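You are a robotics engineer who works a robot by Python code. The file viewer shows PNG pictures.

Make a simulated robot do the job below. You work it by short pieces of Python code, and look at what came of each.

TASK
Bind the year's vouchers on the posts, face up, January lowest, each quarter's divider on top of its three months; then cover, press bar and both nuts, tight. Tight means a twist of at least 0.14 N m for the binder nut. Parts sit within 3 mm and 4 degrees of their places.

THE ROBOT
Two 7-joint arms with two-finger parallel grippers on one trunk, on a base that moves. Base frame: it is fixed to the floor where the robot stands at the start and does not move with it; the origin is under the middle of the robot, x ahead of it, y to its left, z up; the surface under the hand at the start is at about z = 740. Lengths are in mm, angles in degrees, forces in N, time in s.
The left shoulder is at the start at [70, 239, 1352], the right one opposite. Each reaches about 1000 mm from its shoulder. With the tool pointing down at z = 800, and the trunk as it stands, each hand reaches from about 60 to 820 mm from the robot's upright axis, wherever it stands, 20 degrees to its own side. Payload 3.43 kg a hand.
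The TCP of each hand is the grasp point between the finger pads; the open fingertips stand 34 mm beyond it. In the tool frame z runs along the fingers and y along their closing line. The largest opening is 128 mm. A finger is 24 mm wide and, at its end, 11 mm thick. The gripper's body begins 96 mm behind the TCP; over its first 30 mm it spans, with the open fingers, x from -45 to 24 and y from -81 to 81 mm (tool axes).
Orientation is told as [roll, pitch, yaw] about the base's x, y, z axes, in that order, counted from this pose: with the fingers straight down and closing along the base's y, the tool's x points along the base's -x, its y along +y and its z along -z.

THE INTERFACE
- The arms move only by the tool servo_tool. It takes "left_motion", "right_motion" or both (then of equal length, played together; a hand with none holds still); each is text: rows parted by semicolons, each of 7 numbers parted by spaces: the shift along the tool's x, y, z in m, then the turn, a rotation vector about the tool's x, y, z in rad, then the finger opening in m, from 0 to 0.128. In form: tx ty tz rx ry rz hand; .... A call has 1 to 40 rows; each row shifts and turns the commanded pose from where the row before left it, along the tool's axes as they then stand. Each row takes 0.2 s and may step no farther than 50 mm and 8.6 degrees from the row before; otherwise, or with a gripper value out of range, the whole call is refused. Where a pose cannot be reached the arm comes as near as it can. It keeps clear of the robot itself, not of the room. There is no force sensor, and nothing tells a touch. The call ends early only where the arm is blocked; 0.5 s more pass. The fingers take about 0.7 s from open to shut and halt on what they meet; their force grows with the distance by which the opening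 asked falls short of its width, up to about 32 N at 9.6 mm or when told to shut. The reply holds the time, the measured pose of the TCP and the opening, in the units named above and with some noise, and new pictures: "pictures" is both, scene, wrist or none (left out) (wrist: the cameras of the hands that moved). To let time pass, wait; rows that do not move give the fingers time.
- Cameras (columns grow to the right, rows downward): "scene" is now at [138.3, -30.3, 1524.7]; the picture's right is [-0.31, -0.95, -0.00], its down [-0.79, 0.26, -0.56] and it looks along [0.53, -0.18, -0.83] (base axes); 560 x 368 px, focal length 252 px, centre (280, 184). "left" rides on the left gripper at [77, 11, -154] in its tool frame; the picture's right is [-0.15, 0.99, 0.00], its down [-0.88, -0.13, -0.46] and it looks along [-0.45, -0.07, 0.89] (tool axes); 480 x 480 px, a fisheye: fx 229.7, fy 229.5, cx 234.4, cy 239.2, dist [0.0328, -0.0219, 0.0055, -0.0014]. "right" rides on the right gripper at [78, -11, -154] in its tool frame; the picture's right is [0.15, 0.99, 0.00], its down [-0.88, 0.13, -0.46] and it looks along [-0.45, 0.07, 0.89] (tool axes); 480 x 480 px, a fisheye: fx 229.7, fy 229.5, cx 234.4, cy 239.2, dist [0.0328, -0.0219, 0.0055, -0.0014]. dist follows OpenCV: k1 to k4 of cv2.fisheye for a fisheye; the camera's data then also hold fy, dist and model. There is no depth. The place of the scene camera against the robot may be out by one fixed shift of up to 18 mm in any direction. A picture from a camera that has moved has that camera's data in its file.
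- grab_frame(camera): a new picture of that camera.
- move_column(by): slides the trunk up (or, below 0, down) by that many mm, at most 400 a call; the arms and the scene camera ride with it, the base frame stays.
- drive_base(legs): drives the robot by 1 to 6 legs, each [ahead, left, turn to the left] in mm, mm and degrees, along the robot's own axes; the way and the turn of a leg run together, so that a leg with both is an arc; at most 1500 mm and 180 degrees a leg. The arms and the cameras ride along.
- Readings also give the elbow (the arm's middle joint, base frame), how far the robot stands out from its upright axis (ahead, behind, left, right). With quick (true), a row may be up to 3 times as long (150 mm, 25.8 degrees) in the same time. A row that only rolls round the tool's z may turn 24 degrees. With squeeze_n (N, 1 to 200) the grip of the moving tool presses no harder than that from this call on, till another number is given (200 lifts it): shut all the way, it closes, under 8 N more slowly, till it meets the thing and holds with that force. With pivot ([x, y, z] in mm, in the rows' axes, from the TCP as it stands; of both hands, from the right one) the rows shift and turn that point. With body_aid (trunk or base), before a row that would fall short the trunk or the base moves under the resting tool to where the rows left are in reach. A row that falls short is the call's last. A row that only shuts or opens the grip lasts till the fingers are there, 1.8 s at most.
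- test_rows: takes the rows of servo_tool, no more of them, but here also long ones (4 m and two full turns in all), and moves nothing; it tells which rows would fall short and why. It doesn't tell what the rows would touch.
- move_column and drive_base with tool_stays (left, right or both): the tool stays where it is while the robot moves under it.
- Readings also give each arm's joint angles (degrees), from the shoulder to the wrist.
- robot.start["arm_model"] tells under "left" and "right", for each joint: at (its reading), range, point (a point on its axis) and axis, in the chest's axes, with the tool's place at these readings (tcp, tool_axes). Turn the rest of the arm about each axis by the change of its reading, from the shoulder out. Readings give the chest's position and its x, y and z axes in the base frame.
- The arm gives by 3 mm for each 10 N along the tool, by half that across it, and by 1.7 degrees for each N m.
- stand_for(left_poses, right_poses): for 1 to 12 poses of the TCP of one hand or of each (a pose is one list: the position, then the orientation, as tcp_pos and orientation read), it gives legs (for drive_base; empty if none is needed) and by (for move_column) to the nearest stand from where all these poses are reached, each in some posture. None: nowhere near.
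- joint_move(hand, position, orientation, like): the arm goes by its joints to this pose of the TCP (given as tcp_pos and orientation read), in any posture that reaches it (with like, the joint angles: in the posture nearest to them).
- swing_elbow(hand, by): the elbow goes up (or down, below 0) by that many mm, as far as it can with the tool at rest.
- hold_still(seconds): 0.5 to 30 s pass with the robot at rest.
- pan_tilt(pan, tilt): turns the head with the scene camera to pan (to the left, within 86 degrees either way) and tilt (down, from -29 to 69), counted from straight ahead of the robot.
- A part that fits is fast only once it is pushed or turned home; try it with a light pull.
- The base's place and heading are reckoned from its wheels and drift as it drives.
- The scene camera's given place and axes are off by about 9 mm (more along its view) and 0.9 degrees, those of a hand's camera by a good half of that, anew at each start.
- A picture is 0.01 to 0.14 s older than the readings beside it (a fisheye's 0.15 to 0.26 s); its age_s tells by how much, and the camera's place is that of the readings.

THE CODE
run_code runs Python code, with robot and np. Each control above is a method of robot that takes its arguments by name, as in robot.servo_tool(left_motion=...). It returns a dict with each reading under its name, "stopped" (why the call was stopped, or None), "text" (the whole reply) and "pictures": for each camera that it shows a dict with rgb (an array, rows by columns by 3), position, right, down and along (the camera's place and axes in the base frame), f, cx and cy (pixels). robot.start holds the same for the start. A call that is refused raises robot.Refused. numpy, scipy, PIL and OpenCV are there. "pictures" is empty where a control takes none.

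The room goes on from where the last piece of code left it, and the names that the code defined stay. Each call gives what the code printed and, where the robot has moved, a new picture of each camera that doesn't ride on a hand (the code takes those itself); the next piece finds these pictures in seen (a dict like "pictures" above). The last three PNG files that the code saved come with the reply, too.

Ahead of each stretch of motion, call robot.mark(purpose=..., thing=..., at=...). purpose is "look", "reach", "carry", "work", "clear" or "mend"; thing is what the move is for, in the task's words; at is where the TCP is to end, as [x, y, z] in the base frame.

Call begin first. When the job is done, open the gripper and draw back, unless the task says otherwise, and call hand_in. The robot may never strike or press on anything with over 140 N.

Request:
begin()

```text
The code runs in /workdir/runs/start0.
time: 0.0
left_tcp_pos: [359.2, 47.2, 1254.3]
left_orientation: [0.0, 0.0, -0.1]
left_opening: 127.9
left_joint angles: [160.4, 2.4, -137.9, 133.8, -25.9, 35.7, -118.6]
left_elbow: [239.1, 236.5, 1746.9]
right_tcp_pos: [393.1, -343.6, 1283.9]
right_orientation: [0.1, 0.0, 0.1]
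right_opening: 128.2
right_joint angles: [88.6, 65.5, -54.0, 132.7, -65.4, 115.1, -107.4]
right_elbow: [272.0, -617.0, 1367.7]
trunk travel left (down, up): [-832.0, 108.0]
robot x, y, heading: [5.0, -2.3, 0.3]
stands out: [444.0, 299.0, 319.0, 701.0]
chest position: [3.7, -1.4, 1351.9]
chest axes: [[1.0, 0.0, -0.0028], [0.0, 1.0, 0.0016], [0.0028, -0.0016, 1.0]]
head pan, tilt: [-18.3, 55.8]
at 0 s; pictures: scene
```

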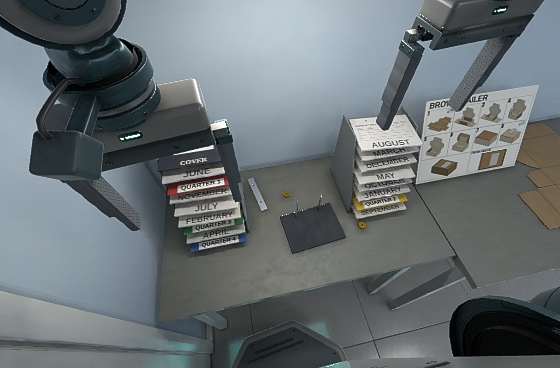

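```python
from PIL import Image
import cv2, json
print(robot.start.keys())
for k,v in robot.start.items():
    if k not in('pictures','text'): print(k, v)
def save(p,name,s=1):
    im=Image.fromarray(p['rgb'])
    if s!=1: im=im.resize((int(im.width*s),int(im.height*s)),Image.LANCZOS)
    im.save(name)
P={}
for c in ['scene','left','right']:
    r=robot.grab_frame(camera=c)
    P[c]=r['pictures'][c]
    print({k:v for k,v in P[c].items() if k!='rgb'})
save(P['scene'],'s.png',3);save(P['left'],'l.png',2);save(P['right'],'r.png',2)
```

```text
dict_keys(['stopped', 'text', 'time', 'left_tcp_pos', 'left_orientation', 'left_opening', 'left_joint angles', 'left_elbow', 'right_tcp_pos', 'right_orientation', 'right_opening', 'right_joint angles', 'right_elbow', 'trunk travel left (down, up)', 'robot x, y, heading', 'stands out', 'chest position', 'chest axes', 'head pan, tilt', 'pictures', 'arm_model'])
stopped None
time 0.0
left_tcp_pos [359.2, 47.2, 1254.3]
left_orientation [0.0, 0.0, -0.1]
left_opening 127.9
left_joint angles [160.4, 2.4, -137.9, 133.8, -25.9, 35.7, -118.6]
left_elbow [239.1, 236.5, 1746.9]
right_tcp_pos [393.1, -343.6, 1283.9]
right_orientation [0.1, 0.0, 0.1]
right_opening 128.2
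right_joint angles [88.6, 65.5, -54.0, 132.7, -65.4, 115.1, -107.4]
right_elbow [272.0, -617.0, 1367.7]
trunk travel left (down, up) [-832.0, 108.0]
robot x, y, heading [5.0, -2.3, 0.3]
stands out [444.0, 299.0, 319.0, 701.0]
chest position [3.7, -1.4, 1351.9]
chest axes [[1.0, 0.0, -0.0028], [0.0, 1.0, 0.0016], [0.0028, -0.0016, 1.0]]
head pan, tilt [-18.3, 55.8]
arm_model {'left': {'at': [160.43, 2.45, -137.94, 133.75, -25.92, 35.69, -118.56], 'range': [[-66.0, 170.0], [-23.0, 147.0], [-147.0, 147.0], [2.0, 144.0], [-164.0, 164.0], [-115.0, 115.0], [-172.0, 172.0]], 'point': [[66.3, 165.5, 0.3], [66.3, 241.6, 0.2], [108.9, 247.3, 121.2], [231.7, 238.7, 396.7], [286.0, 169.3, 326.7], [350.8, 51.5, 141.4], [351.1, 51.4, 86.4]], 'axis': [[0.0, -1.0, 0.0016], [-0.9431, 0.0005, 0.3324], [-0.3321, -0.0442, -0.9422], [0.6213, 0.7413, -0.2538], [-0.283, 0.5143, 0.8096], [0.8782, 0.4782, 0.0031], [-0.0049, 0.0024, 1.0]], 'slides': [False, False, False, False, False, False, False], 'tcp': [352.0, 50.9, -94.6], 'tool_axes': [[-1.0, -0.0002, -0.0049], [-0.0002, 1.0, -0.0025], [0.0049, -0.0024, -1.0]]}, 'right': {'at': [88.56, 65.53, -54.02, 132.74, -65.42, 115.14, -107.45], 'range': [[-66.0, 170.0], [-23.0, 147.0], [-147.0, 147.0], [2.0, 144.0], [-164.0, 164.0], [-115.0, 115.0], [-172.0, 172.0]], 'point': [[66.3, -161.1, 0.8], [66.3, -237.2, 0.9], [119.5, -354.2, -0.1], [268.1, -616.2, 16.2], [323.7, -537.5, 74.3], [385.4, -339.6, 171.4], [385.6, -339.7, 116.4]], 'axis': [[0.0, -1.0, 0.0016], [-0.0224, -0.0016, -0.9997], [0.4141, -0.9102, -0.0078], [-0.5165, -0.242, 0.8214], [0.2695, 0.8645, 0.4242], [-0.954, 0.2999, -0.005], [0.0046, -0.0022, -1.0]], 'slides': [False, False, False, False, False, False, False], 'tcp': [386.4, -340.1, -64.6], 'tool_axes': [[-1.0, 0.0, -0.0046], [0.0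, 1.0, -0.0022], [0.0046, -0.0022, -1.0]]}}
{'position': array([ 138.3,  -30.3, 1524.7]), 'right': array([-3.144e-01, -9.493e-01, -7.000e-04]), 'down': array([-0.7869,  0.261 , -0.5592]), 'along': array([ 0.531 , -0.1753, -0.829 ]), 'f': 252.4, 'cx': 280.0, 'cy': 184.0, 'age_s': 0.1}
{'position': array([ 281.3,   57.6, 1409.6]), 'right': array([1.461e-01, 9.893e-01, 5.000e-04]), 'down': array([ 0.8804, -0.1302,  0.4562]), 'along': array([ 0.4514, -0.0662, -0.8899]), 'f': 229.7, 'cx': 234.4, 'cy': 239.2, 'fy': 229.5, 'dist': array([ 0.0328, -0.0219,  0.0055, -0.0014]), 'model': 'fisheye', 'age_s': 0.212}
{'position': array([ 316.2, -356.2, 1436.8]), 'right': array([-1.466e-01,  9.892e-01,  5.000e-04]), 'down': array([0.8812, 0.1304, 0.4544]), 'along': array([ 0.4495,  0.067 , -0.8908]), 'f': 229.7, 'cx': 234.4, 'cy': 239.2, 'fy': 229.5, 'dist': array([ 0.0328, -0.0219,  0.0055, -0.0014]), 'model': 'fisheye', 'age_s': 0.22}
at 0 s; pictures: s.png, l.png, r.png
```

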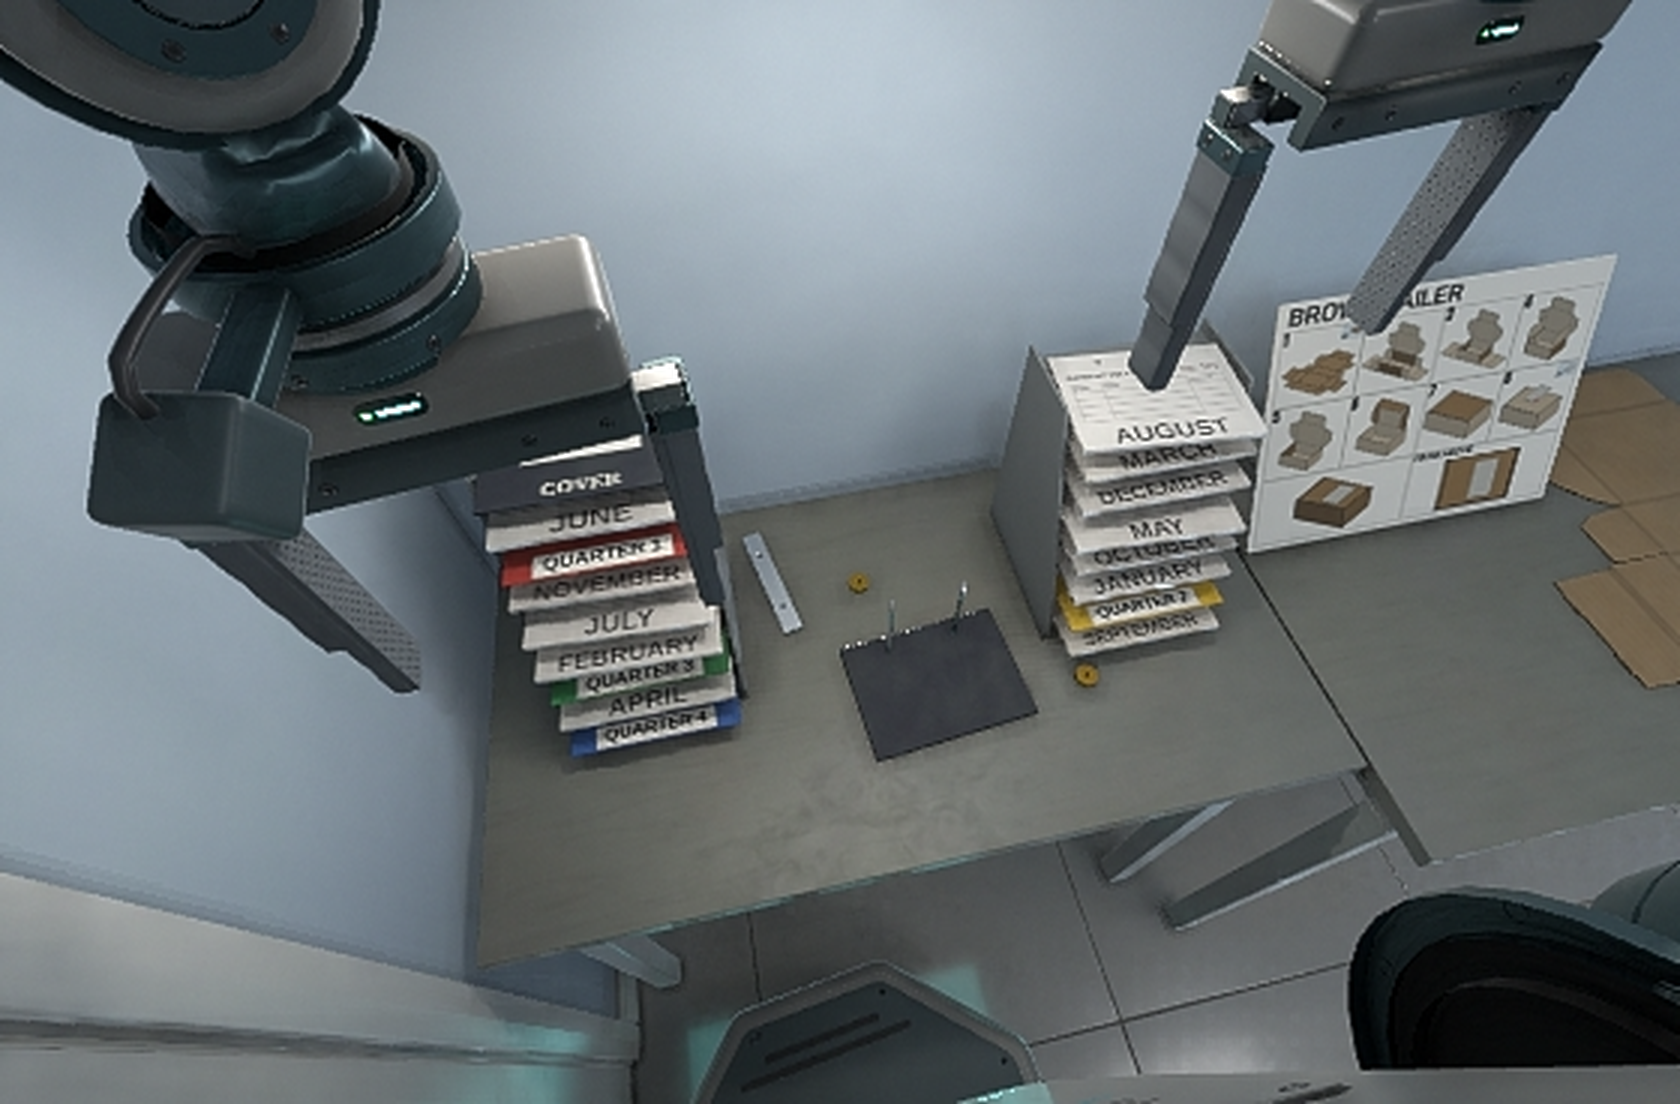

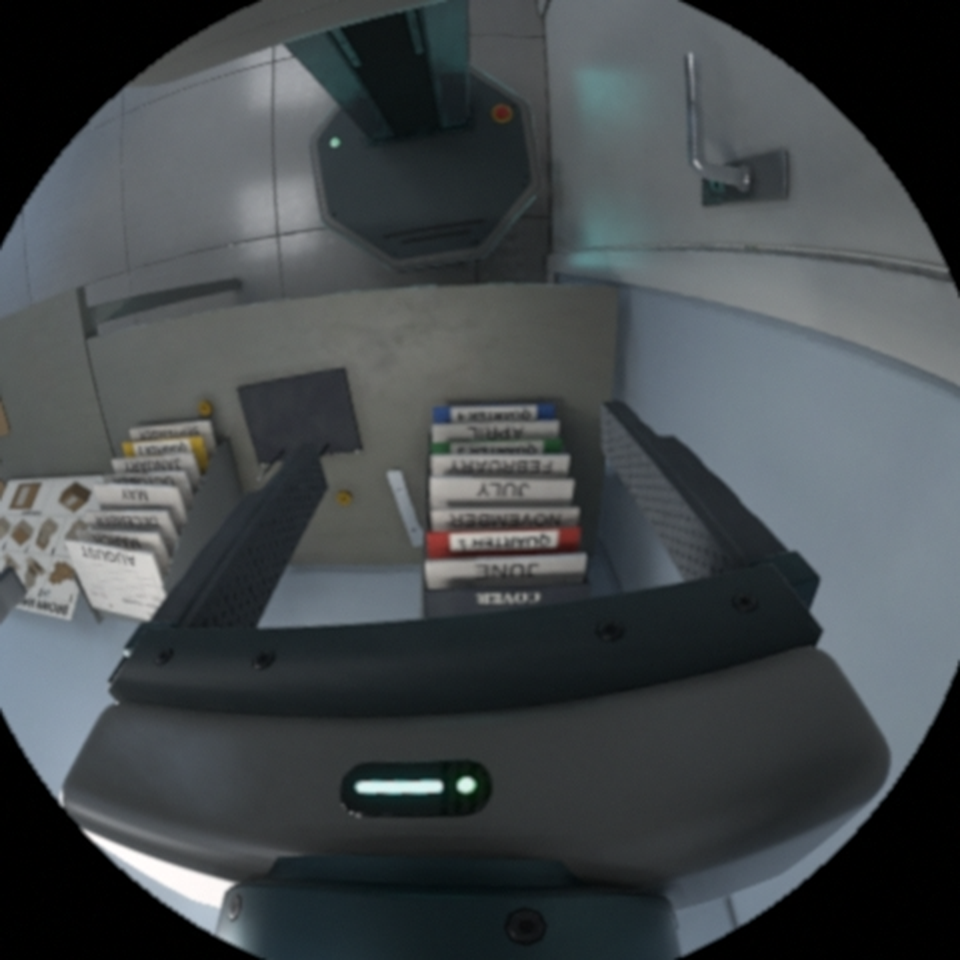

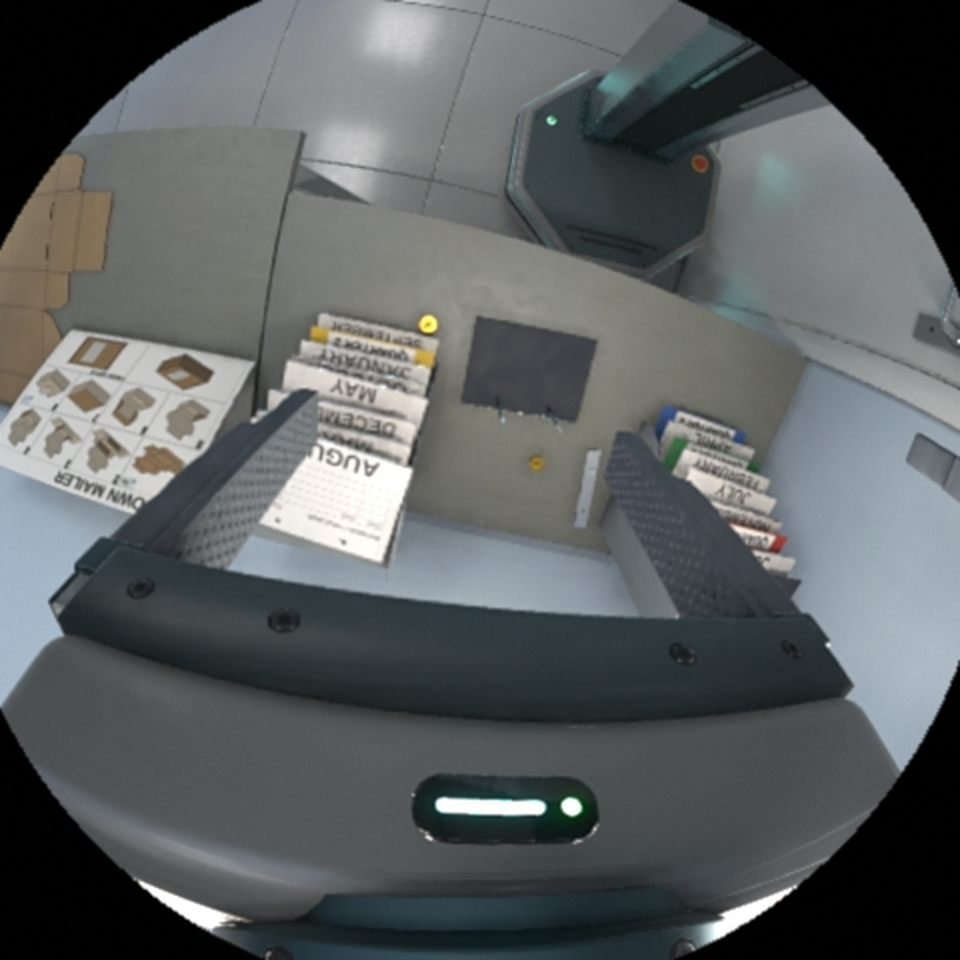

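```python
from scipy.spatial.transform import Rotation as Rot
from PIL import ImageDraw
np.set_printoptions(precision=1,suppress=True,linewidth=150)
def camR(p): return np.array([p['right'],p['down'],p['along']],float).T
def ray(p,u,v):
    if p.get('model')=='fisheye':
        x=(u-p['cx'])/p['f']; y=(v-p['cy'])/p['fy']; td=np.hypot(x,y); t=td; k=p['dist']
        for _ in range(20):
            t=td/(1+k[0]*t**2+k[1]*t**4+k[2]*t**6+k[3]*t**8)
        d=np.array([np.sin(t)*x/max(td,1e-9),np.sin(t)*y/max(td,1e-9),np.cos(t)])
    else:
        d=np.array([(u-p['cx'])/p['f'],(v-p['cy'])/p['f'],1.])
    d=camR(p)@d
    return np.array(p['position'],float),d/np.linalg.norm(d)
def proj(p,X):
    X=np.asarray(X,float); c=(X-p['position'])@camR(p)
    if p.get('model')=='fisheye':
        r=np.hypot(c[...,0],c[...,1]); t=np.arctan2(r,c[...,2]); k=p['dist']
        td=t*(1+k[0]*t**2+k[1]*t**4+k[2]*t**6+k[3]*t**8)
        r=np.maximum(r,1e-9)
        return np.stack([p['cx']+p['f']*td*c[...,0]/r,p['cy']+p['fy']*td*c[...,1]/r],-1)
    return np.stack([p['cx']+p['f']*c[...,0]/c[...,2],p['cy']+p['f']*c[...,1]/c[...,2]],-1)
def onz(p,u,v,z):
    o,d=ray(p,u,v); return o+d*(z-o[2])/d[2]
def tri(*obs):
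    A=np.zeros((3,3));b=np.zeros(3);rs=[]
    for p,u,v in obs:
        o,d=ray(p,u,v);M=np.eye(3)-np.outer(d,d);A+=M;b+=M@o;rs.append((o,M))
    X=np.linalg.solve(A,b)
    return X,np.array([np.linalg.norm(M@(X-o)) for o,M in rs])
def crop(p,box,s,name,grid=10,pts=None):
    x0,y0,x1,y1=box
    im=Image.fromarray(p['rgb']).crop(box).resize((int((x1-x0)*s),int((y1-y0)*s)),Image.BICUBIC)
    d=ImageDraw.Draw(im)
    if grid:
        for x in range((x0//grid+1)*grid,x1,grid):
            X=(x-x0+.5)*s; d.line([X,0,X,8],fill=(255,255,0)); d.text((X-8,10),str(x),fill=(255,255,0))
        for y in range((y0//grid+1)*grid,y1,grid):
            Y=(y-y0+.5)*s; d.line([0,Y,8,Y],fill=(255,255,0)); d.text((10,Y-5),str(y),fill=(255,255,0))
    if pts is not None:
        for u,v in np.asarray(pts).reshape(-1,2):
            X=(u-x0+.5)*s;Y=(v-y0+.5)*s; d.ellipse([X-2,Y-2,X+2,Y+2],fill=(255,0,255))
    im.save(name)
P0=P
def avg(c,n=6):
    ps=[robot.grab_frame(camera=c)['pictures'][c] for _ in range(n)]
    p=dict(ps[0]); p['rgb']=np.mean([q['rgb'] for q in ps],0).round().astype(np.uint8)
    for k in ['position','right','down','along']: p[k]=np.mean([q[k] for q in ps],0)
    return p
P0={c:avg(c) for c in ['scene','left','right']}
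crop(P0['scene'],(150,130,290,270),8,'a.png')
crop(P0['scene'],(270,100,430,260),7,'b.png')
crop(P0['right'],(120,140,320,300),7,'c.png')
```

```text
at 0 s; pictures: a.png, b.png, c.png
```

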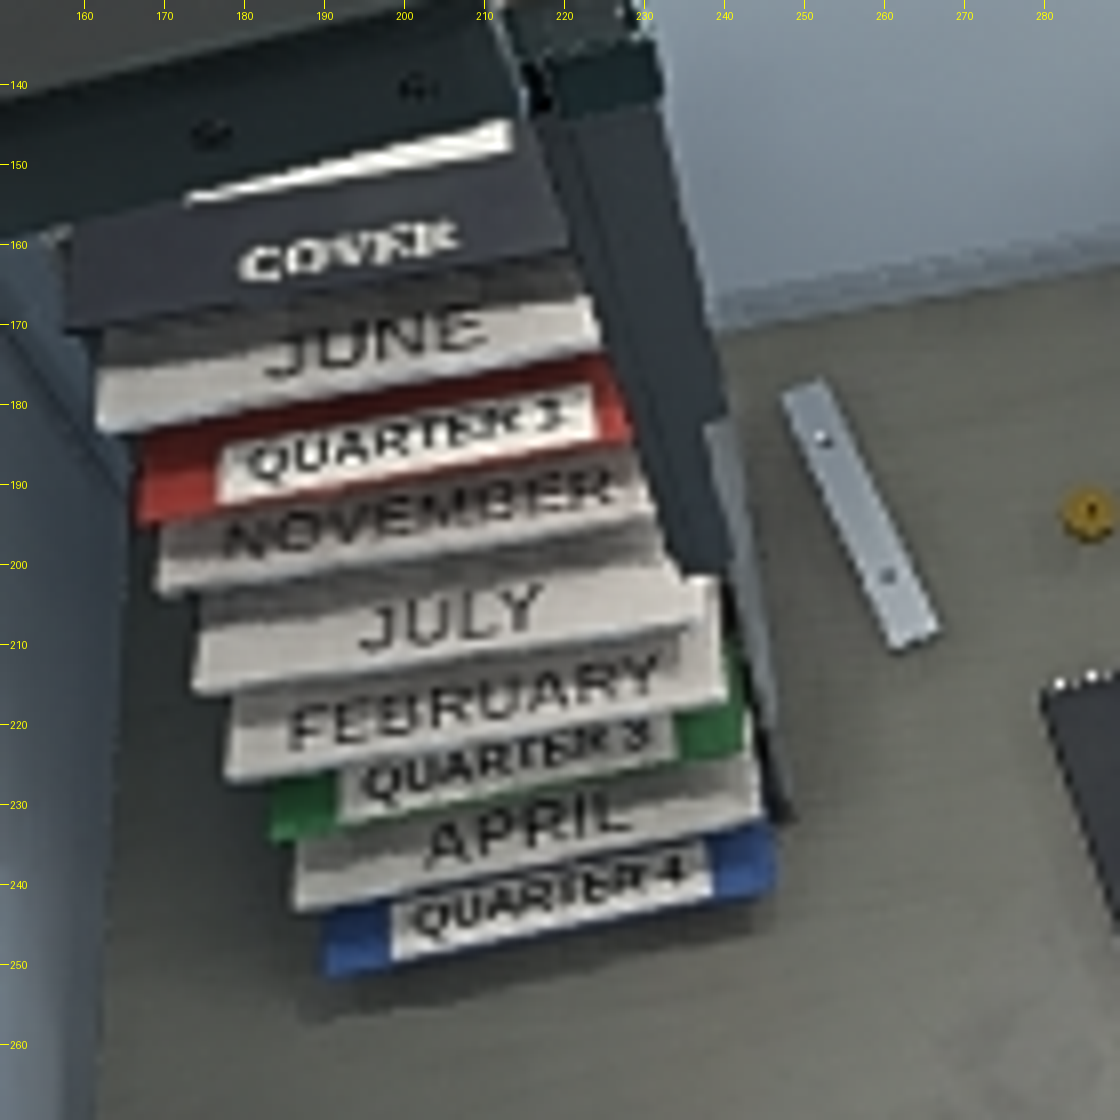

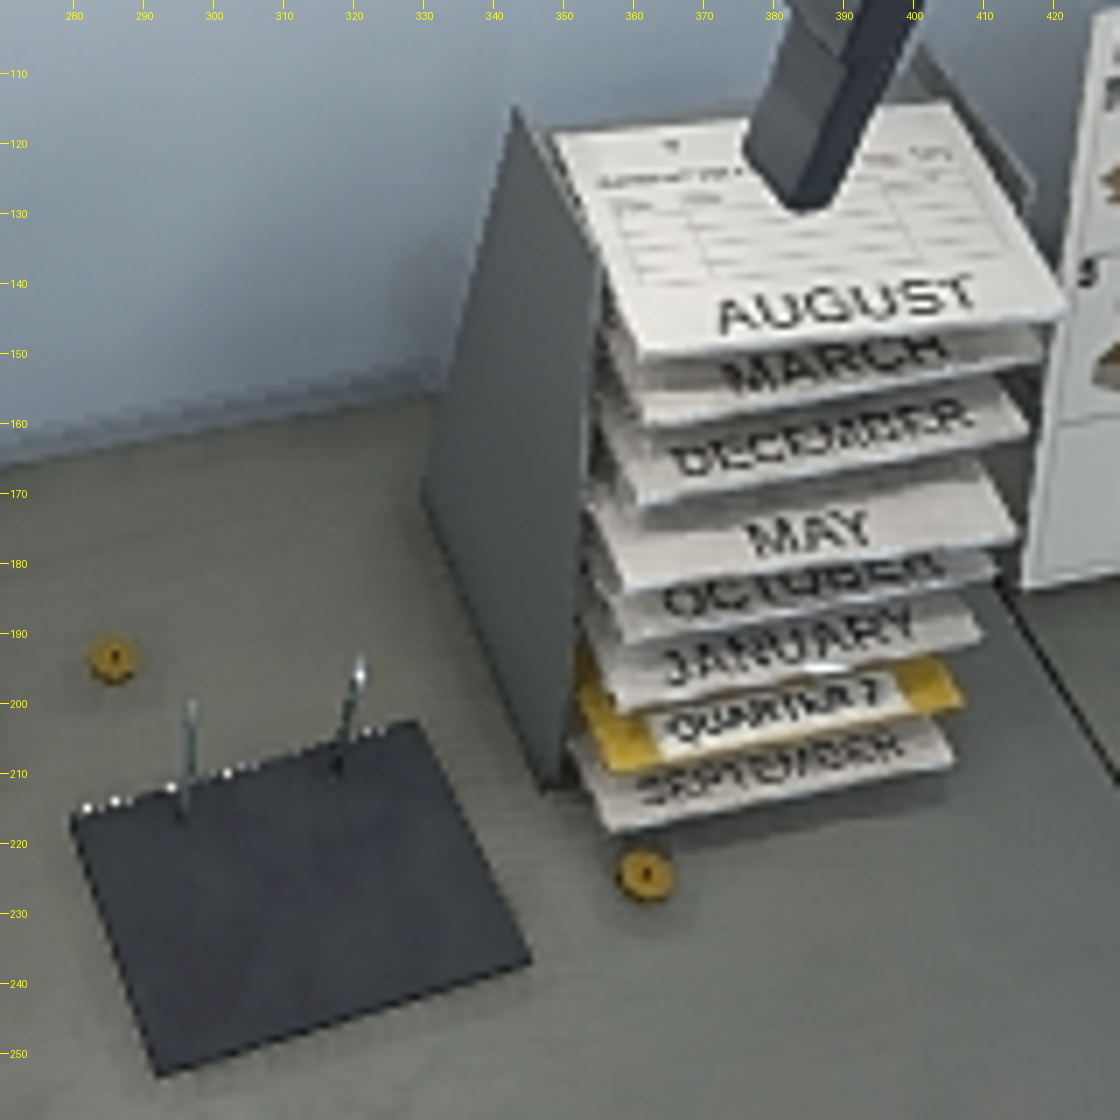

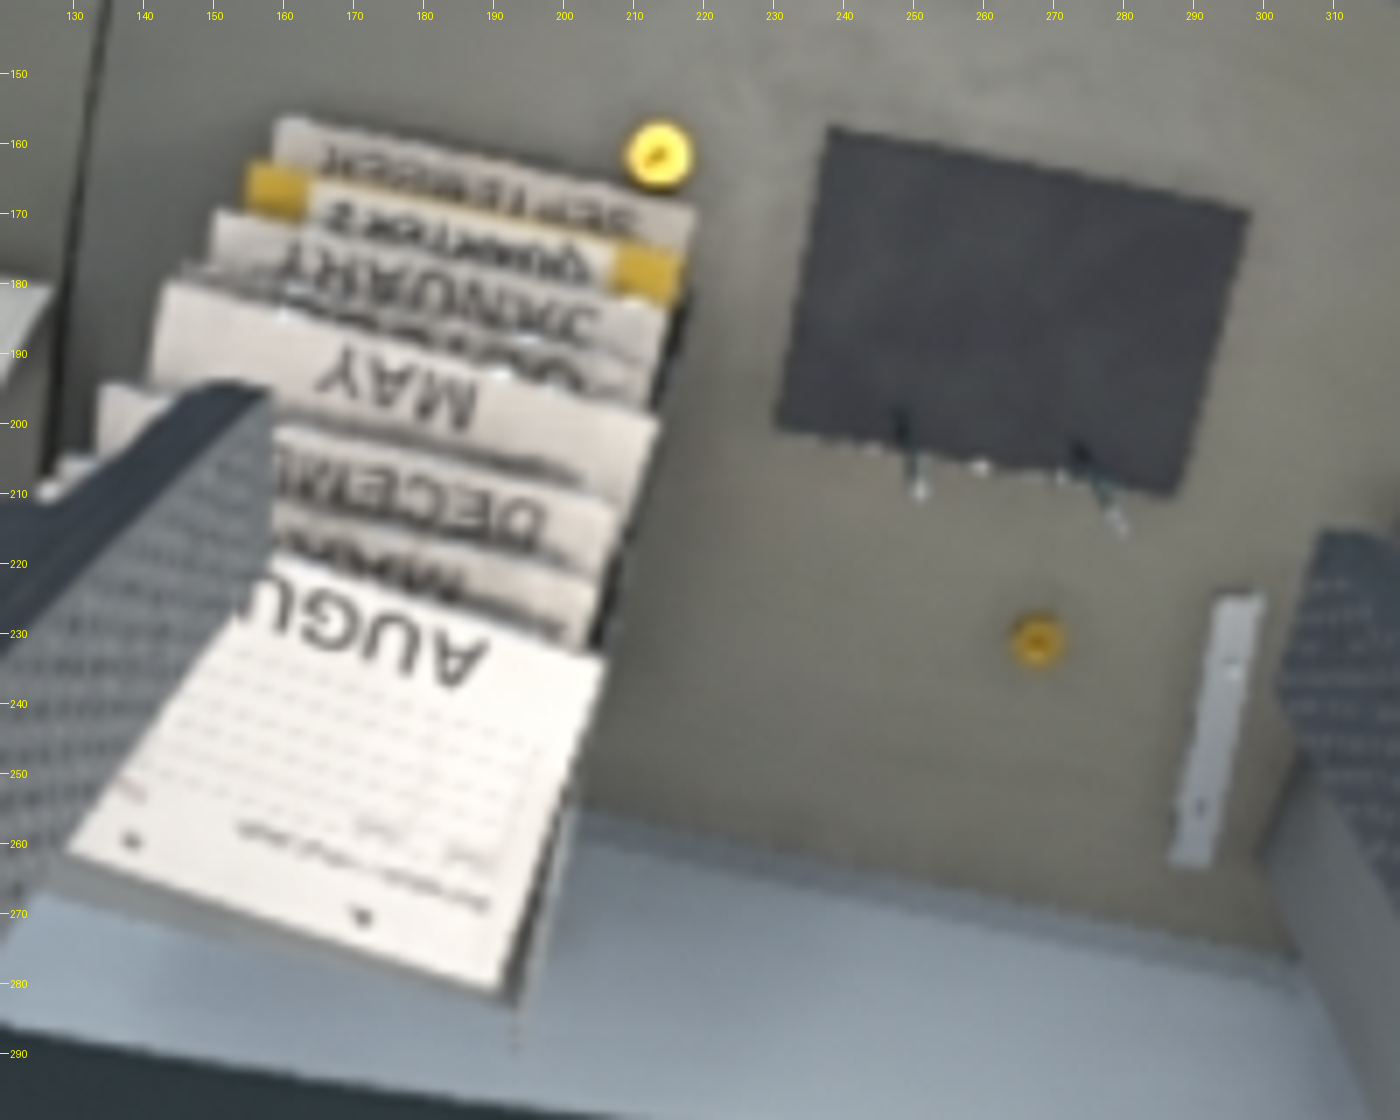

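```python
crop(P0['left'],(190,185,310,320),9,'a.png')
crop(P0['left'],(20,170,220,320),7,'b.png')
crop(P0['right'],(290,190,420,320),8,'c.png')
```

```text
at 0 s; pictures: a.png, b.png, c.png
```

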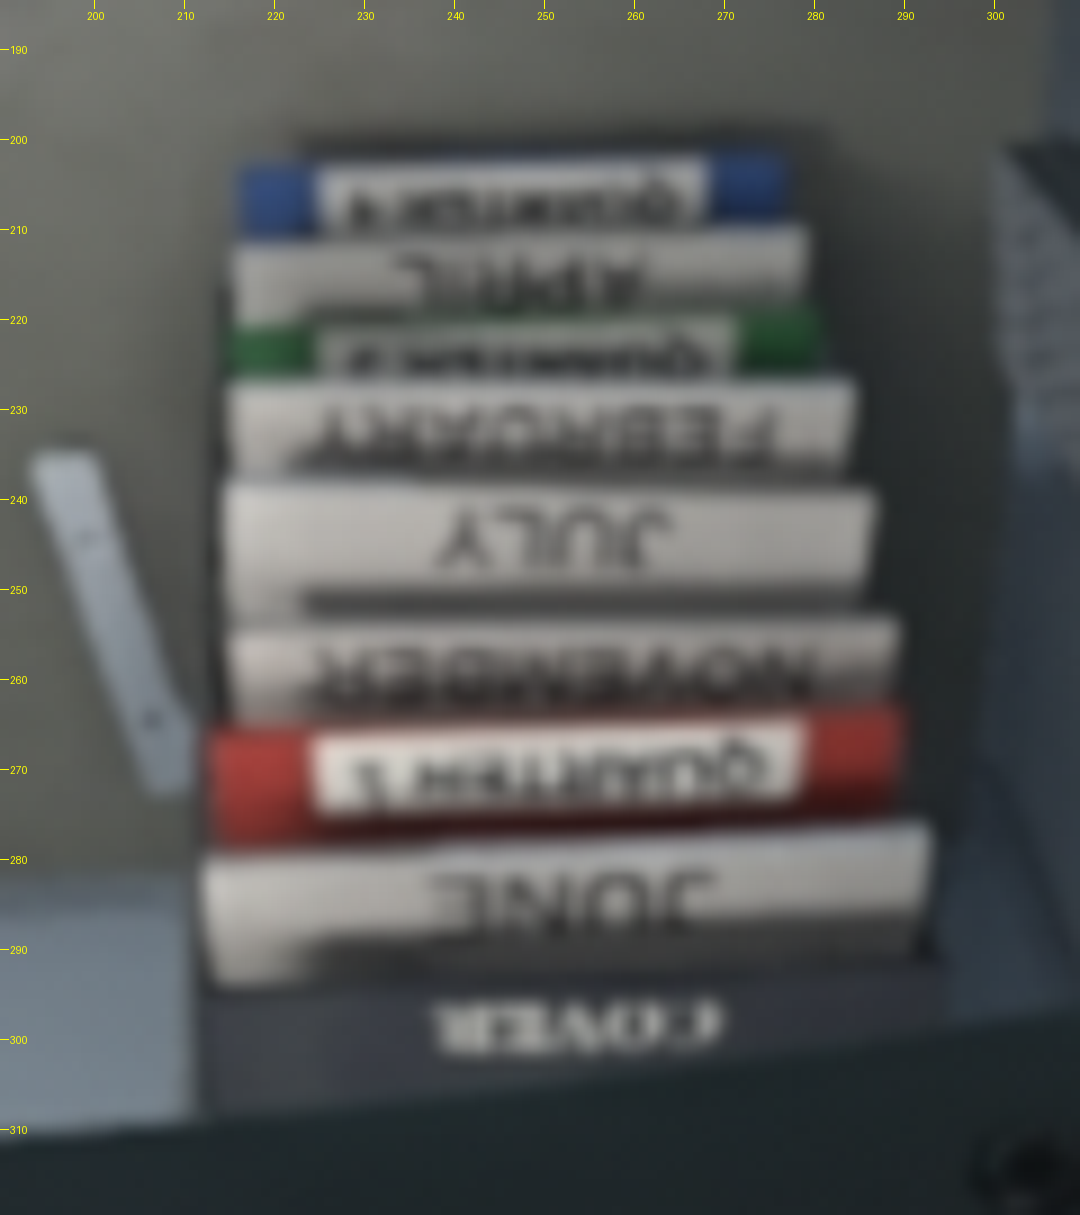

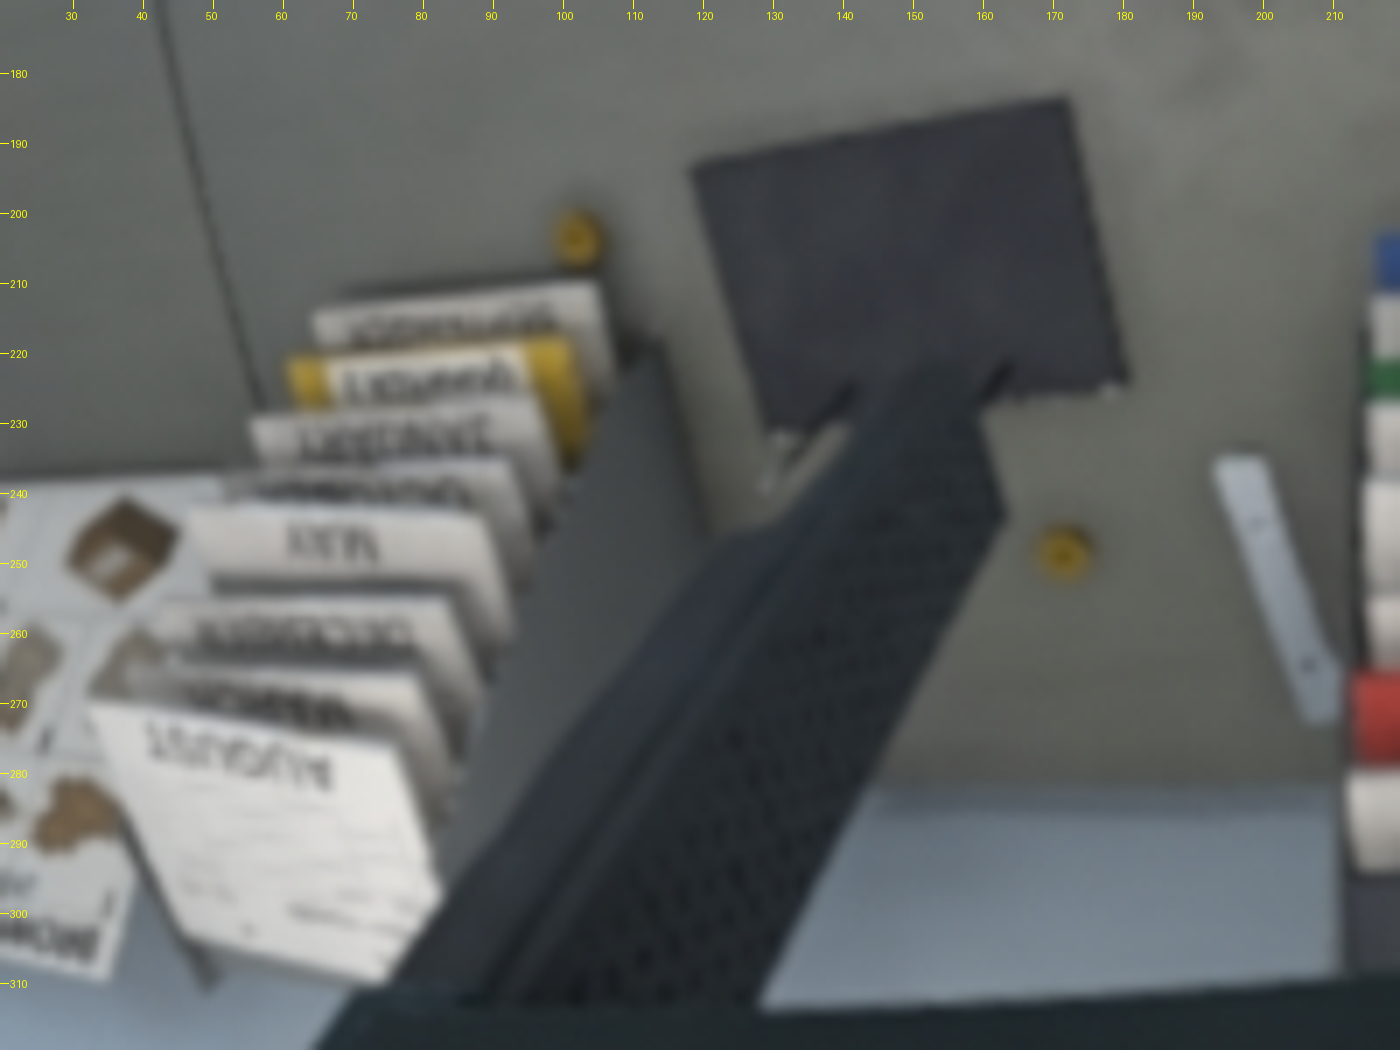

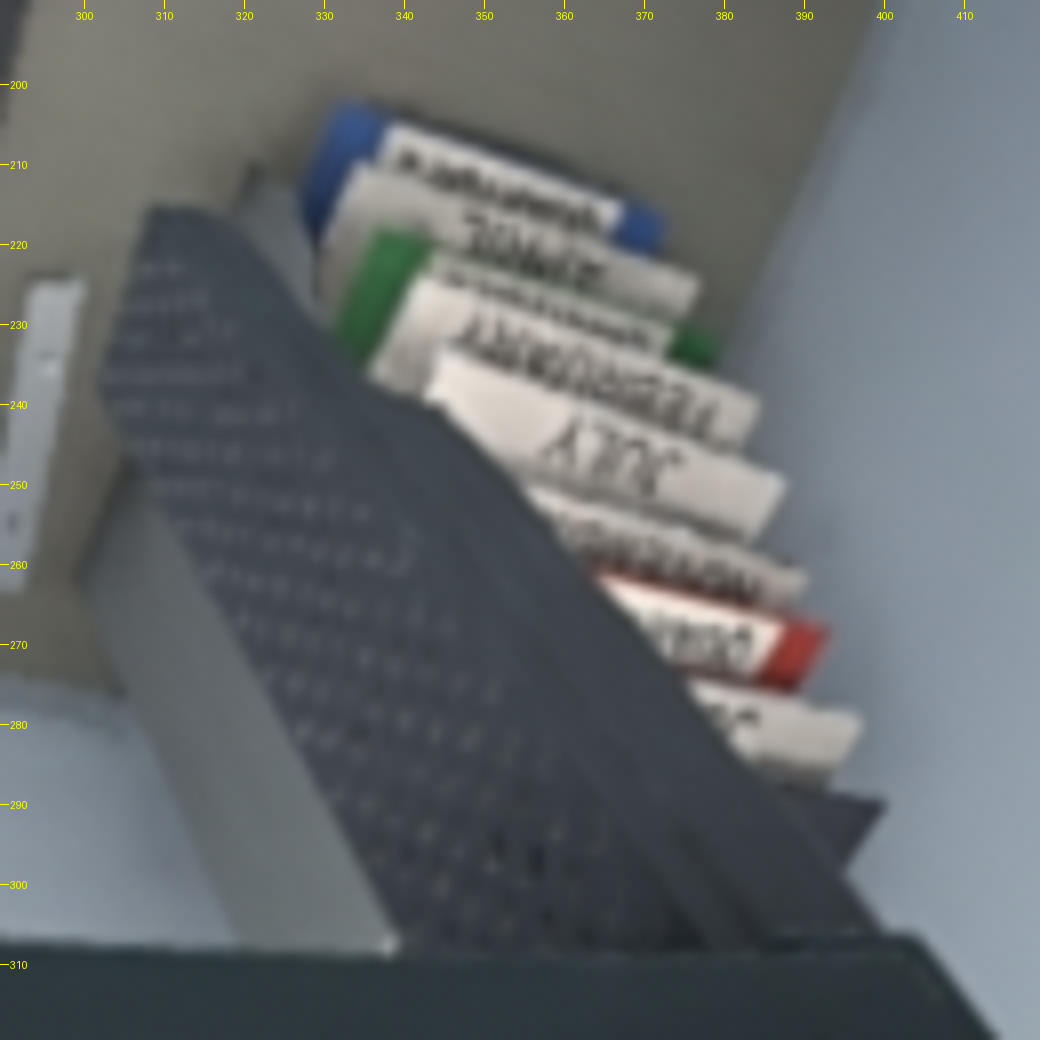

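```python
def cv(p,x0,y0,s): return lambda X,Y:(p,X/s+x0-.5,Y/s+y0-.5)
Sa=cv(P0['scene'],150,130,8);Sb=cv(P0['scene'],270,100,7);Rc=cv(P0['right'],120,140,7)
La=cv(P0['left'],190,185,9);Lb=cv(P0['left'],20,170,7);Rd=cv(P0['right'],290,190,8)
pts={
'bBL':[Sb(70,817),Rc(1176,496),Lb(1130,383)],
'bBR':[Sb(416,720),Rc(775,428),Lb(765,435)],
'bFR':[Sb(533,960),Rc(829,126),Lb(690,167)],
'bFL':[Sb(158,1076),Rc(1251,212),Lb(1069,96)],
'pLb':[Sb(183,819),Rc(1080,447),Lb(1007,366)],
'pLt':[Sb(192,703),Rc(1123,530)],
'pRb':[Sb(337,772),Rc(901,413),Lb(852,385)],
'pRt':[Sb(361,660),Rc(921,495),Lb(765,488)],
'nA':[Sb(113,657),Rc(1038,641),Lb(1063,551)],
'nB':[Sb(646,873),Rc(659,154),Lb(577,237)],
'augFL':[Sb(643,354),Rc(605,658),Lb(394,746)],
'augFR':[Sb(1066,313),Lb(88,702)],
'augBL':[Sb(553,134),Rc(499,990),Lb(388,982)],
'augBR':[Sb(945,102),Rc(66,851),Lb(185,935)],
'augHL':[Sb(671,146),Rc(362,916),Lb(250,930)],
'marL':[Sb(643,424),Rc(597,577),Lb(415,672)],
'decL':[Sb(637,503),Rc(620,508),Lb(446,597)],
'decR':[Sb(1030,430),Rc(100,384),Lb(160,598)],
'mayL':[Sb(628,591),Rc(660,422),Lb(481,513)],
'mayR':[Sb(1021,537),Rc(165,279),Lb(187,510)],
'octL':[Sb(626,643),Rc(652,372),Lb(510,460)],
'janL':[Sb(619,708),Rc(672,311),Lb(533,399)],
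'janR':[Sb(985,633),Rc(214,209),Lb(250,418)],
'q2L':[Sb(613,772),Rc(686,251),Lb(571,338)],
'q2R':[Sb(966,703),Rc(249,162),Lb(286,358)],
'sepL':[Sb(609,831),Rc(697,208),Lb(597,281)],
'sepR':[Sb(956,762),Rc(277,116),Lb(312,313)],
'q4L':[Sa(326,977),La(786,151),Rd(665,210)],
'q4R':[Sa(777,888),La(237,165),Rd(338,100)],
'aprL':[Sa(295,910),La(808,226),Rd(699,275)],
'aprR':[Sa(762,815),La(232,243),Rd(355,163)],
'q3L':[Sa(271,841),La(818,310),Rd(720,334)],
'q3R':[Sa(745,751),La(230,329),Rd(376,228)],
'febL':[Sa(226,780),La(857,380),Rd(762,399)],
'febR':[Sa(729,695),La(228,384),Rd(414,277)],
'julL':[Sa(194,693),La(877,492),Rd(788,479)],
'julR':[Sa(690,624),La(223,484),Rd(441,349)],
'novL':[Sa(157,594),La(901,618),Rd(808,572)],
'q1L':[Sa(139,523),La(905,706),Rd(831,626)],
'junL':[Sa(97,432),La(932,823),Rd(863,714)],
'covL':[Sa(65,334),La(948,959),Rd(888,801)],
'barH1':[Sa(888,576),Rc(1232,664),Lb(1257,522)],
'barH2':[Sa(824,440),Rc(1201,806),Lb(1309,664)],
'rackR_front':[Sb(541,793),Lb(663,341)],
'rackR_topfront':[Sb(598,250),Rc(572,787)],
'rackR_topback':[Sb(515,105),Rc(516,1048)],
'rackL_front':[Sa(793,815),Rd(253,165)],
}
for k,o in pts.items():
    X,e=tri(*o); s=''
    if len(o)==3: s=tri(*o[1:])[0]
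    print(k,X,e,s)
S=P0['scene']
for n,(u,v) in dict(tabFL=(159,322),tabFR=(455,256),tabB=(240,170),tabB2=(330,157),tabL=(165,200)).items(): print(n,onz(S,u,v,740))
```

```text
bBL [ 531.3 -151.8  740.5] [15.8  6.8  9.9] [ 535.6 -151.   752. ]
bBR [ 527.1 -339.6  742.9] [16.   6.5 10.5] [ 530.6 -337.2  756.9]
bFR [ 390.8 -337.   738.3] [14.8  6.1 10.3] [ 396.3 -333.7  752.1]
bFL [ 395.3 -148.2  738. ] [16.   7.  10.4] [ 401.3 -147.   750.6]
pLb [ 511.1 -203.8  748.1] [17.6  8.7  9.9] [ 516.  -202.7  761.3]
pLt [ 510.3 -202.3  847.8] [10.7 10.7] 
pRb [ 510.4 -286.   744.5] [15.3  7.6  8.5] [ 514.6 -283.5  756. ]
pRt [ 510.  -283.9  852.9] [15.   7.5  8.2] [ 514.2 -281.9  862.8]
nA [ 608.5 -202.5  749.9] [16.5  7.8  9.4] [ 611.9 -202.   762. ]
nB [ 411.2 -406.7  744.7] [14.2  6.8  8.9] [ 415.9 -402.4  758.5]
augFL [ 520.7 -386.4 1009.9] [13.8  6.2  8. ] [ 524.4 -383.8 1017.4]
augFR [ 487.3 -565.3 1004.6] [11.4 11.4] 
augBL [ 603.2 -397.3 1056. ] [20.8 13.6 11. ] [ 602.4 -402.2 1068. ]
augBR [ 589.8 -549.4 1039.1] [19.2 12.6  6.6] [ 595.7 -543.9 1046.1]
augHL [ 566.4 -430.7 1073.9] [25.4 17.6 13.9] [ 565.1 -437.9 1087.2]
marL [ 511.  -393.4  974.5] [12.8  5.7  7.7] [ 514.1 -391.1  982.9]
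decL [ 497.4 -391.4  941.9] [14.7  8.   7.6] [ 501.2 -388.5  951.7]
decR [ 479.9 -574.5  936.3] [12.6  5.6  8. ] [ 482.3 -567.9  947.4]
mayL [ 476.6 -383.9  910.1] [15.7  8.1  8.6] [ 481.1 -380.4  920.7]
mayR [ 449.6 -563.2  905.8] [15.   5.4 10.9] [ 453.2 -555.4  919.6]
octL [ 471.  -390.8  872. ] [14.8  7.5  8.3] [ 475.2 -387.1  882.6]
janL [ 454.7 -387.4  844.4] [14.9  6.9  9.2] [ 459.  -383.9  856.5]
janR [ 436.3 -568.6  840.9] [12.7  5.9  8.2] [ 439.6 -561.5  854. ]
q2L [ 441.5 -387.2  804.4] [14.1  5.3 10.1] [ 446.  -383.3  815.7]
q2R [ 422.6 -568.6  800.9] [13.4  7.2  8. ] [ 426.3 -561.   815.7]
sepL [ 428.1 -387.   770.2] [14.6  7.   9. ] [ 432.9 -382.7  782.3]
sepR [ 408.1 -567.2  771.2] [14.8  6.4 10.2] [ 412.5 -559.   788.1]
q4L [487.8 152.  770.2] [15.2 11.6  4.8] [492.  149.1 782.3]
q4R [468.7 -22.9 771.3] [16.  10.4  6.7] [473.4 -24.4 784.2]
aprL [500.5 150.9 809.5] [15.7 10.8  5.8] [504.7 148.5 820.7]
aprR [483.9 -24.9 805.2] [15.   9.5  6.4] [488.1 -26.1 816.5]
q3L [514.1 147.4 841.9] [15.7 11.6  5. ] [518.1 144.5 853. ]
q3R [497.7 -25.5 838. ] [16.6 10.9  6.6] [502.3 -26.9 849.6]
febL [524.1 151.6 876.3] [15.6  9.9  6.3] [528.1 149.4 886.4]
febR [501.5 -24.6 874.2] [15.2  9.1  6.7] [505.8 -25.2 883.9]
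julL [540.6 148.9 912.3] [16.2 10.5  6.2] [544.8 146.9 921.8]
julR [515.  -22.7 907.7] [15.5 11.1  5.2] [518.2 -26.4 919.3]
novL [561.5 147.8 945.3] [16.3 10.   6.6] [565.7 146.  954.2]
q1L [568.  141.9 975.7] [15.2 10.4  5.1] [572.  140.4 983.6]
junL [ 580.9  141.3 1010.2] [15.3  9.2  6.3] [ 585.   140.1 1017.5]
covL [ 593.5  137.2 1044.4] [15.8 10.   5.9] [ 598.   136.5 1051.3]
barH1 [ 606.2 -105.8  749. ] [17.6  8.2 10.1] [ 610.1 -106.1  761.3]
barH2 [688.4 -98.3 746. ] [17.6  7.3 10.7] [691.7 -99.  757.7]
rackR_front [ 481.2 -403.9  700.4] [12.6 12.6] 
rackR_topfront [ 565.3 -391.9 1011.3] [5.9 5.9] 
rackR_topback [ 666.1 -403.9 1008.5] [11.8 11.8] 
rackL_front [508.3 -34.  732.4] [11.1 11.1] 
tabFL [312.3 262.  740. ]
tabFR [ 208.6 -632.5  740. ]
tabB [752.5 -69.  740. ]
tabB2 [ 702.2 -429.4  740. ]
tabL [705.3 218.3 740. ]
at 0 s; pictures: none, as the robot has not moved
```

```python
from scipy.optimize import least_squares
def adj(p,d):
    q=dict(p);R=camR(p);q['position']=p['position']+R@d[:3];R=R@Rot.from_rotvec(np.radians(d[3:])).as_matrix()
    q['right'],q['down'],q['along']=R.T;return q
names=[k for k in pts if k not in('augBL','augBR','augHL','rackR_front')]
cn={id(P0[c]):i for i,c in enumerate(['scene','left','right'])}
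X0=np.array([tri(*pts[k])[0] for k in names])
def res(x):
    cams=[adj(P0[c],x[6*i:6*i+6]) for i,c in enumerate(['scene','left','right'])]
    X=x[18:].reshape(-1,3);r=[]
    for k,Xk in zip(names,X):
        for p,u,v in pts[k]: r+=list((proj(cams[cn[id(p)]],Xk)-[u,v])/.4)
    r+=list(x[:6]/[10,10,12,.6,.6,.6])+list(x[6:12]/[3,3,4,.35,.35,.35])+list(x[12:18]/[3,3,4,.35,.35,.35])
    zs=[X[names.index(k)][2] for k in['bBL','bBR','bFL','bFR']]
    r+=list((zs-np.mean(zs))/.5)+[(np.mean(zs)-743)/4]
    return np.array(r)
sol=least_squares(res,np.r_[np.zeros(18),X0.ravel()],loss='soft_l1')
print(np.round(sol.x[:18].reshape(3,6),2),sol.cost)
C0=[adj(P0[c],sol.x[6*i:6*i+6]) for i,c in enumerate(['scene','left','right'])]
W={}
for k,o in pts.items():
    X,e=tri(*[(C0[cn[id(p)]],u,v) for p,u,v in o]);W[k]=X;print(k,X,e)
for k in['augBL','augBR','augHL']: print(k,tri(*[(C0[cn[id(p)]],u,v) for p,u,v in pts[k][:2]]))
for n,(u,v) in dict(tabFL=(159,322),tabFR=(455,256),tabB=(240,170),tabB2=(330,157),tabL=(165,200)).items(): print(n,onz(C0[0],u,v,740))
```

```text
[[ -5.5 -10.8  -1.3   0.7  -0.1   0.3]
 [  1.1  -2.2   0.1   0.1   0.1  -0.1]
 [ -1.9   0.3   1.2   0.1  -0.    0.2]] 46.19590802936294
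bBL [ 537.  -151.   744.4] [0.7 0.3 0.5]
bBR [ 532.1 -338.3  747.6] [1.4 0.7 1.1]
bFR [ 395.9 -334.9  745. ] [0.2 0.7 0.9]
bFL [ 400.8 -147.1  743.5] [1.1 0.4 0.9]
pLb [ 516.7 -203.   751.9] [1.5 1.7 0.6]
pLt [ 517.7 -202.8  858.2] [0. 0.]
pRb [ 515.5 -284.8  749.3] [1.1 0.5 1.3]
pRt [ 515.3 -283.2  856.3] [0.5 0.9 1. ]
nA [ 614.7 -201.9  752.6] [1.  0.7 1.3]
nB [ 415.9 -404.1  751.9] [0.4 0.1 0.5]
augFL [ 525.8 -386.3 1012.4] [0.8 0.3 0.6]
augFR [ 491.2 -556.5 1014.4] [1. 1.]
augBL [ 609.7 -398.4 1057.1] [16.1  9.1 12.1]
augBR [ 595.6 -550.7 1040.5] [7.2 6.2 3. ]
augHL [ 572.2 -431.6 1075.5] [21.8 13.6 15.9]
marL [ 515.9 -392.9  977.6] [1.4 0.7 0.8]
decL [ 502.2 -390.7  945.2] [0.6 1.6 1.1]
decR [ 483.3 -571.2  942.3] [0.9 0.8 0.5]
mayL [ 481.4 -382.9  913.8] [1.6 1.7 0.1]
mayR [ 453.3 -559.7  912.1] [1.6 1.1 2.7]
octL [ 475.7 -389.5  876.4] [0.9 1.  0.6]
janL [ 459.4 -385.9  849.3] [0.6 0.4 0.3]
janR [ 440.  -564.3  848.7] [1.  0.6 0.6]
q2L [ 446.2 -385.3  810.2] [1.3 1.7 1.8]
q2R [ 426.5 -564.   809.2] [0.4 0.7 1.1]
sepL [ 432.8 -384.8  776.5] [1.4 0.5 1. ]
sepR [ 412.1 -562.5  779.9] [1.1 0.3 1.2]
q4L [493.5 152.5 774.7] [1.2 0.9 2.1]
q4R [474.3 -22.2 775.5] [1.1 0.9 0.3]
aprL [506.3 151.7 813.2] [0.6 0.5 0.7]
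aprR [489.6 -24.1 808.9] [1.2 1.  0.4]
q3L [520.2 148.4 844.8] [0.5 1.1 1.4]
q3R [503.6 -24.6 840.7] [1.4 1.3 0.2]
febL [530.3 152.8 878.8] [0.4 0.5 0.1]
febR [507.4 -23.7 876.9] [0.3 0.7 0.4]
julL [547.2 150.5 913.9] [0.5 0.3 0.1]
julR [521.1 -21.8 909.7] [4.6 3.6 1.4]
novL [568.6 149.7 946.3] [0.6 0.2 0.6]
q1L [575.3 143.9 976.5] [0.4 0.6 0.8]
junL [ 588.6  143.6 1010.5] [0.4 0.6 0.5]
covL [ 601.8  139.9 1044.3] [0.9 0.7 0.2]
barH1 [ 612.8 -105.   751.2] [0.8 1.1 0.9]
barH2 [696.1 -97.7 746.9] [1.  0.3 0.8]
rackR_front [ 477.3 -381.9  740.7] [0.9 0.9]
rackR_topfront [ 569.1 -390.3 1023.1] [4.3 4.3]
rackR_topback [ 673.4 -404.2 1015.4] [0.9 0.9]
rackL_front [517.3 -35.2 742.4] [0.4 0.4]
augBL (array([ 650. , -410.9, 1015.7]), array([0.2, 0.2]))
augBR (array([ 584.7, -541.6, 1055.2]), array([5.7, 5.7]))
augHL (array([ 630.1, -458.1, 1012.1]), array([0.3, 0.3]))
tabFL [335.4 268.4 740. ]
tabFR [ 227.8 -635.4  740. ]
tabB [784.8 -68.2 740. ]
tabB2 [ 731.9 -435.2  740. ]
tabL [737.1 224.8 740. ]
at 0 s; pictures: none, as the robot has not moved
```

```python
R0=np.diag([-1.,1,-1])
def Rof(rpy): return Rot.from_euler('xyz',rpy,degrees=True).as_matrix()@R0
def rpyof(R): return Rot.from_matrix(R@R0.T).as_euler('xyz',degrees=True)
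st=robot.start
for h,p in(('left',P0['left']),('right',P0['right'])):
    R=Rof(st[h+'_orientation']);t=np.array(st[h+'_tcp_pos'])
    print(h,'cam in tool',R.T@(p['position']-t),np.round(R.T@camR(p),3).tolist())
R=Rof(st['left_orientation']);t=np.array(st['left_tcp_pos'])
def ontool(p,u,v,ax,val):
    o,d=ray(p,u,v);o=R.T@(o-t);d=R.T@d;return o+d*(val-o[ax])/d[ax]
for n,(X,Y) in dict(railL=(110,690),railLt=(140,628),railR=(822,637),railRt=(790,565),bodyL=(64,800),bodyR=(890,765),carR=(818,578)).items():
    print(n,ontool(P0['left'],X/2,Y/2,0,24),ontool(P0['left'],X/2,Y/2,0,18))
# wall foot
for (X,Y) in[(551,260),(547,130),(545,30)]: print('wall foot',onz(C0[1],X/2,Y/2,0))
for (X,Y) in[(617,288),(610,400)]: print('table left',onz(C0[1],X/2,Y/2,740))
for (X,Y) in[(638,980),(638,1090)]: print('wall foot',onz(C0[0],X/3,Y/3,0))
print('handle',tri((C0[1],740/2,180/2),(C0[2],935/2,325/2)))
crop(P0['scene'],(370,0,560,140),7,'a.png')
crop(P0['scene'],(0,0,260,240),5,'b.png')
print(robot.stand_for.__doc__)
```

```text
left cam in tool [  77.9   10.3 -155.3] [[-0.144, -0.881, -0.452], [0.99, -0.129, -0.065], [-0.0, -0.456, 0.89]]
right cam in tool [  76.9  -12.2 -152.9] [[0.145, -0.881, -0.45], [0.989, 0.13, 0.065], [0.001, -0.454, 0.891]]
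railL [  24.   -66.  -117.3] [  18.   -74.5 -113.1]
railLt [ 24.  -69.1 -99.5] [ 18.  -77.9 -93.3]
railR [  24.    57.4 -118.1] [  18.    62.6 -114. ]
railRt [  24.    61.7 -100.4] [ 18.   67.4 -94.3]
bodyL [  24.   -62.3 -142.4] [  18.   -70.4 -140.9]
bodyR [  24.    55.5 -142.4] [  18.    60.5 -141. ]
carR [  24.    65.1 -105.5] [ 18.   71.2 -99.9]
wall foot [306.1 301.9   0. ]
wall foot [-95.9 342.5  -0. ]
wall foot [-446.9  392.2    0. ]
table left [340.5 267.8 740. ]
table left [512.7 247.6 740. ]
wall foot [397.3 275.3   0. ]
wall foot [239.  302.7   0. ]
handle (array([200.9, 361.9, 938.4]), array([4., 4.]))
None
at 0 s; pictures: a.png, b.png
```

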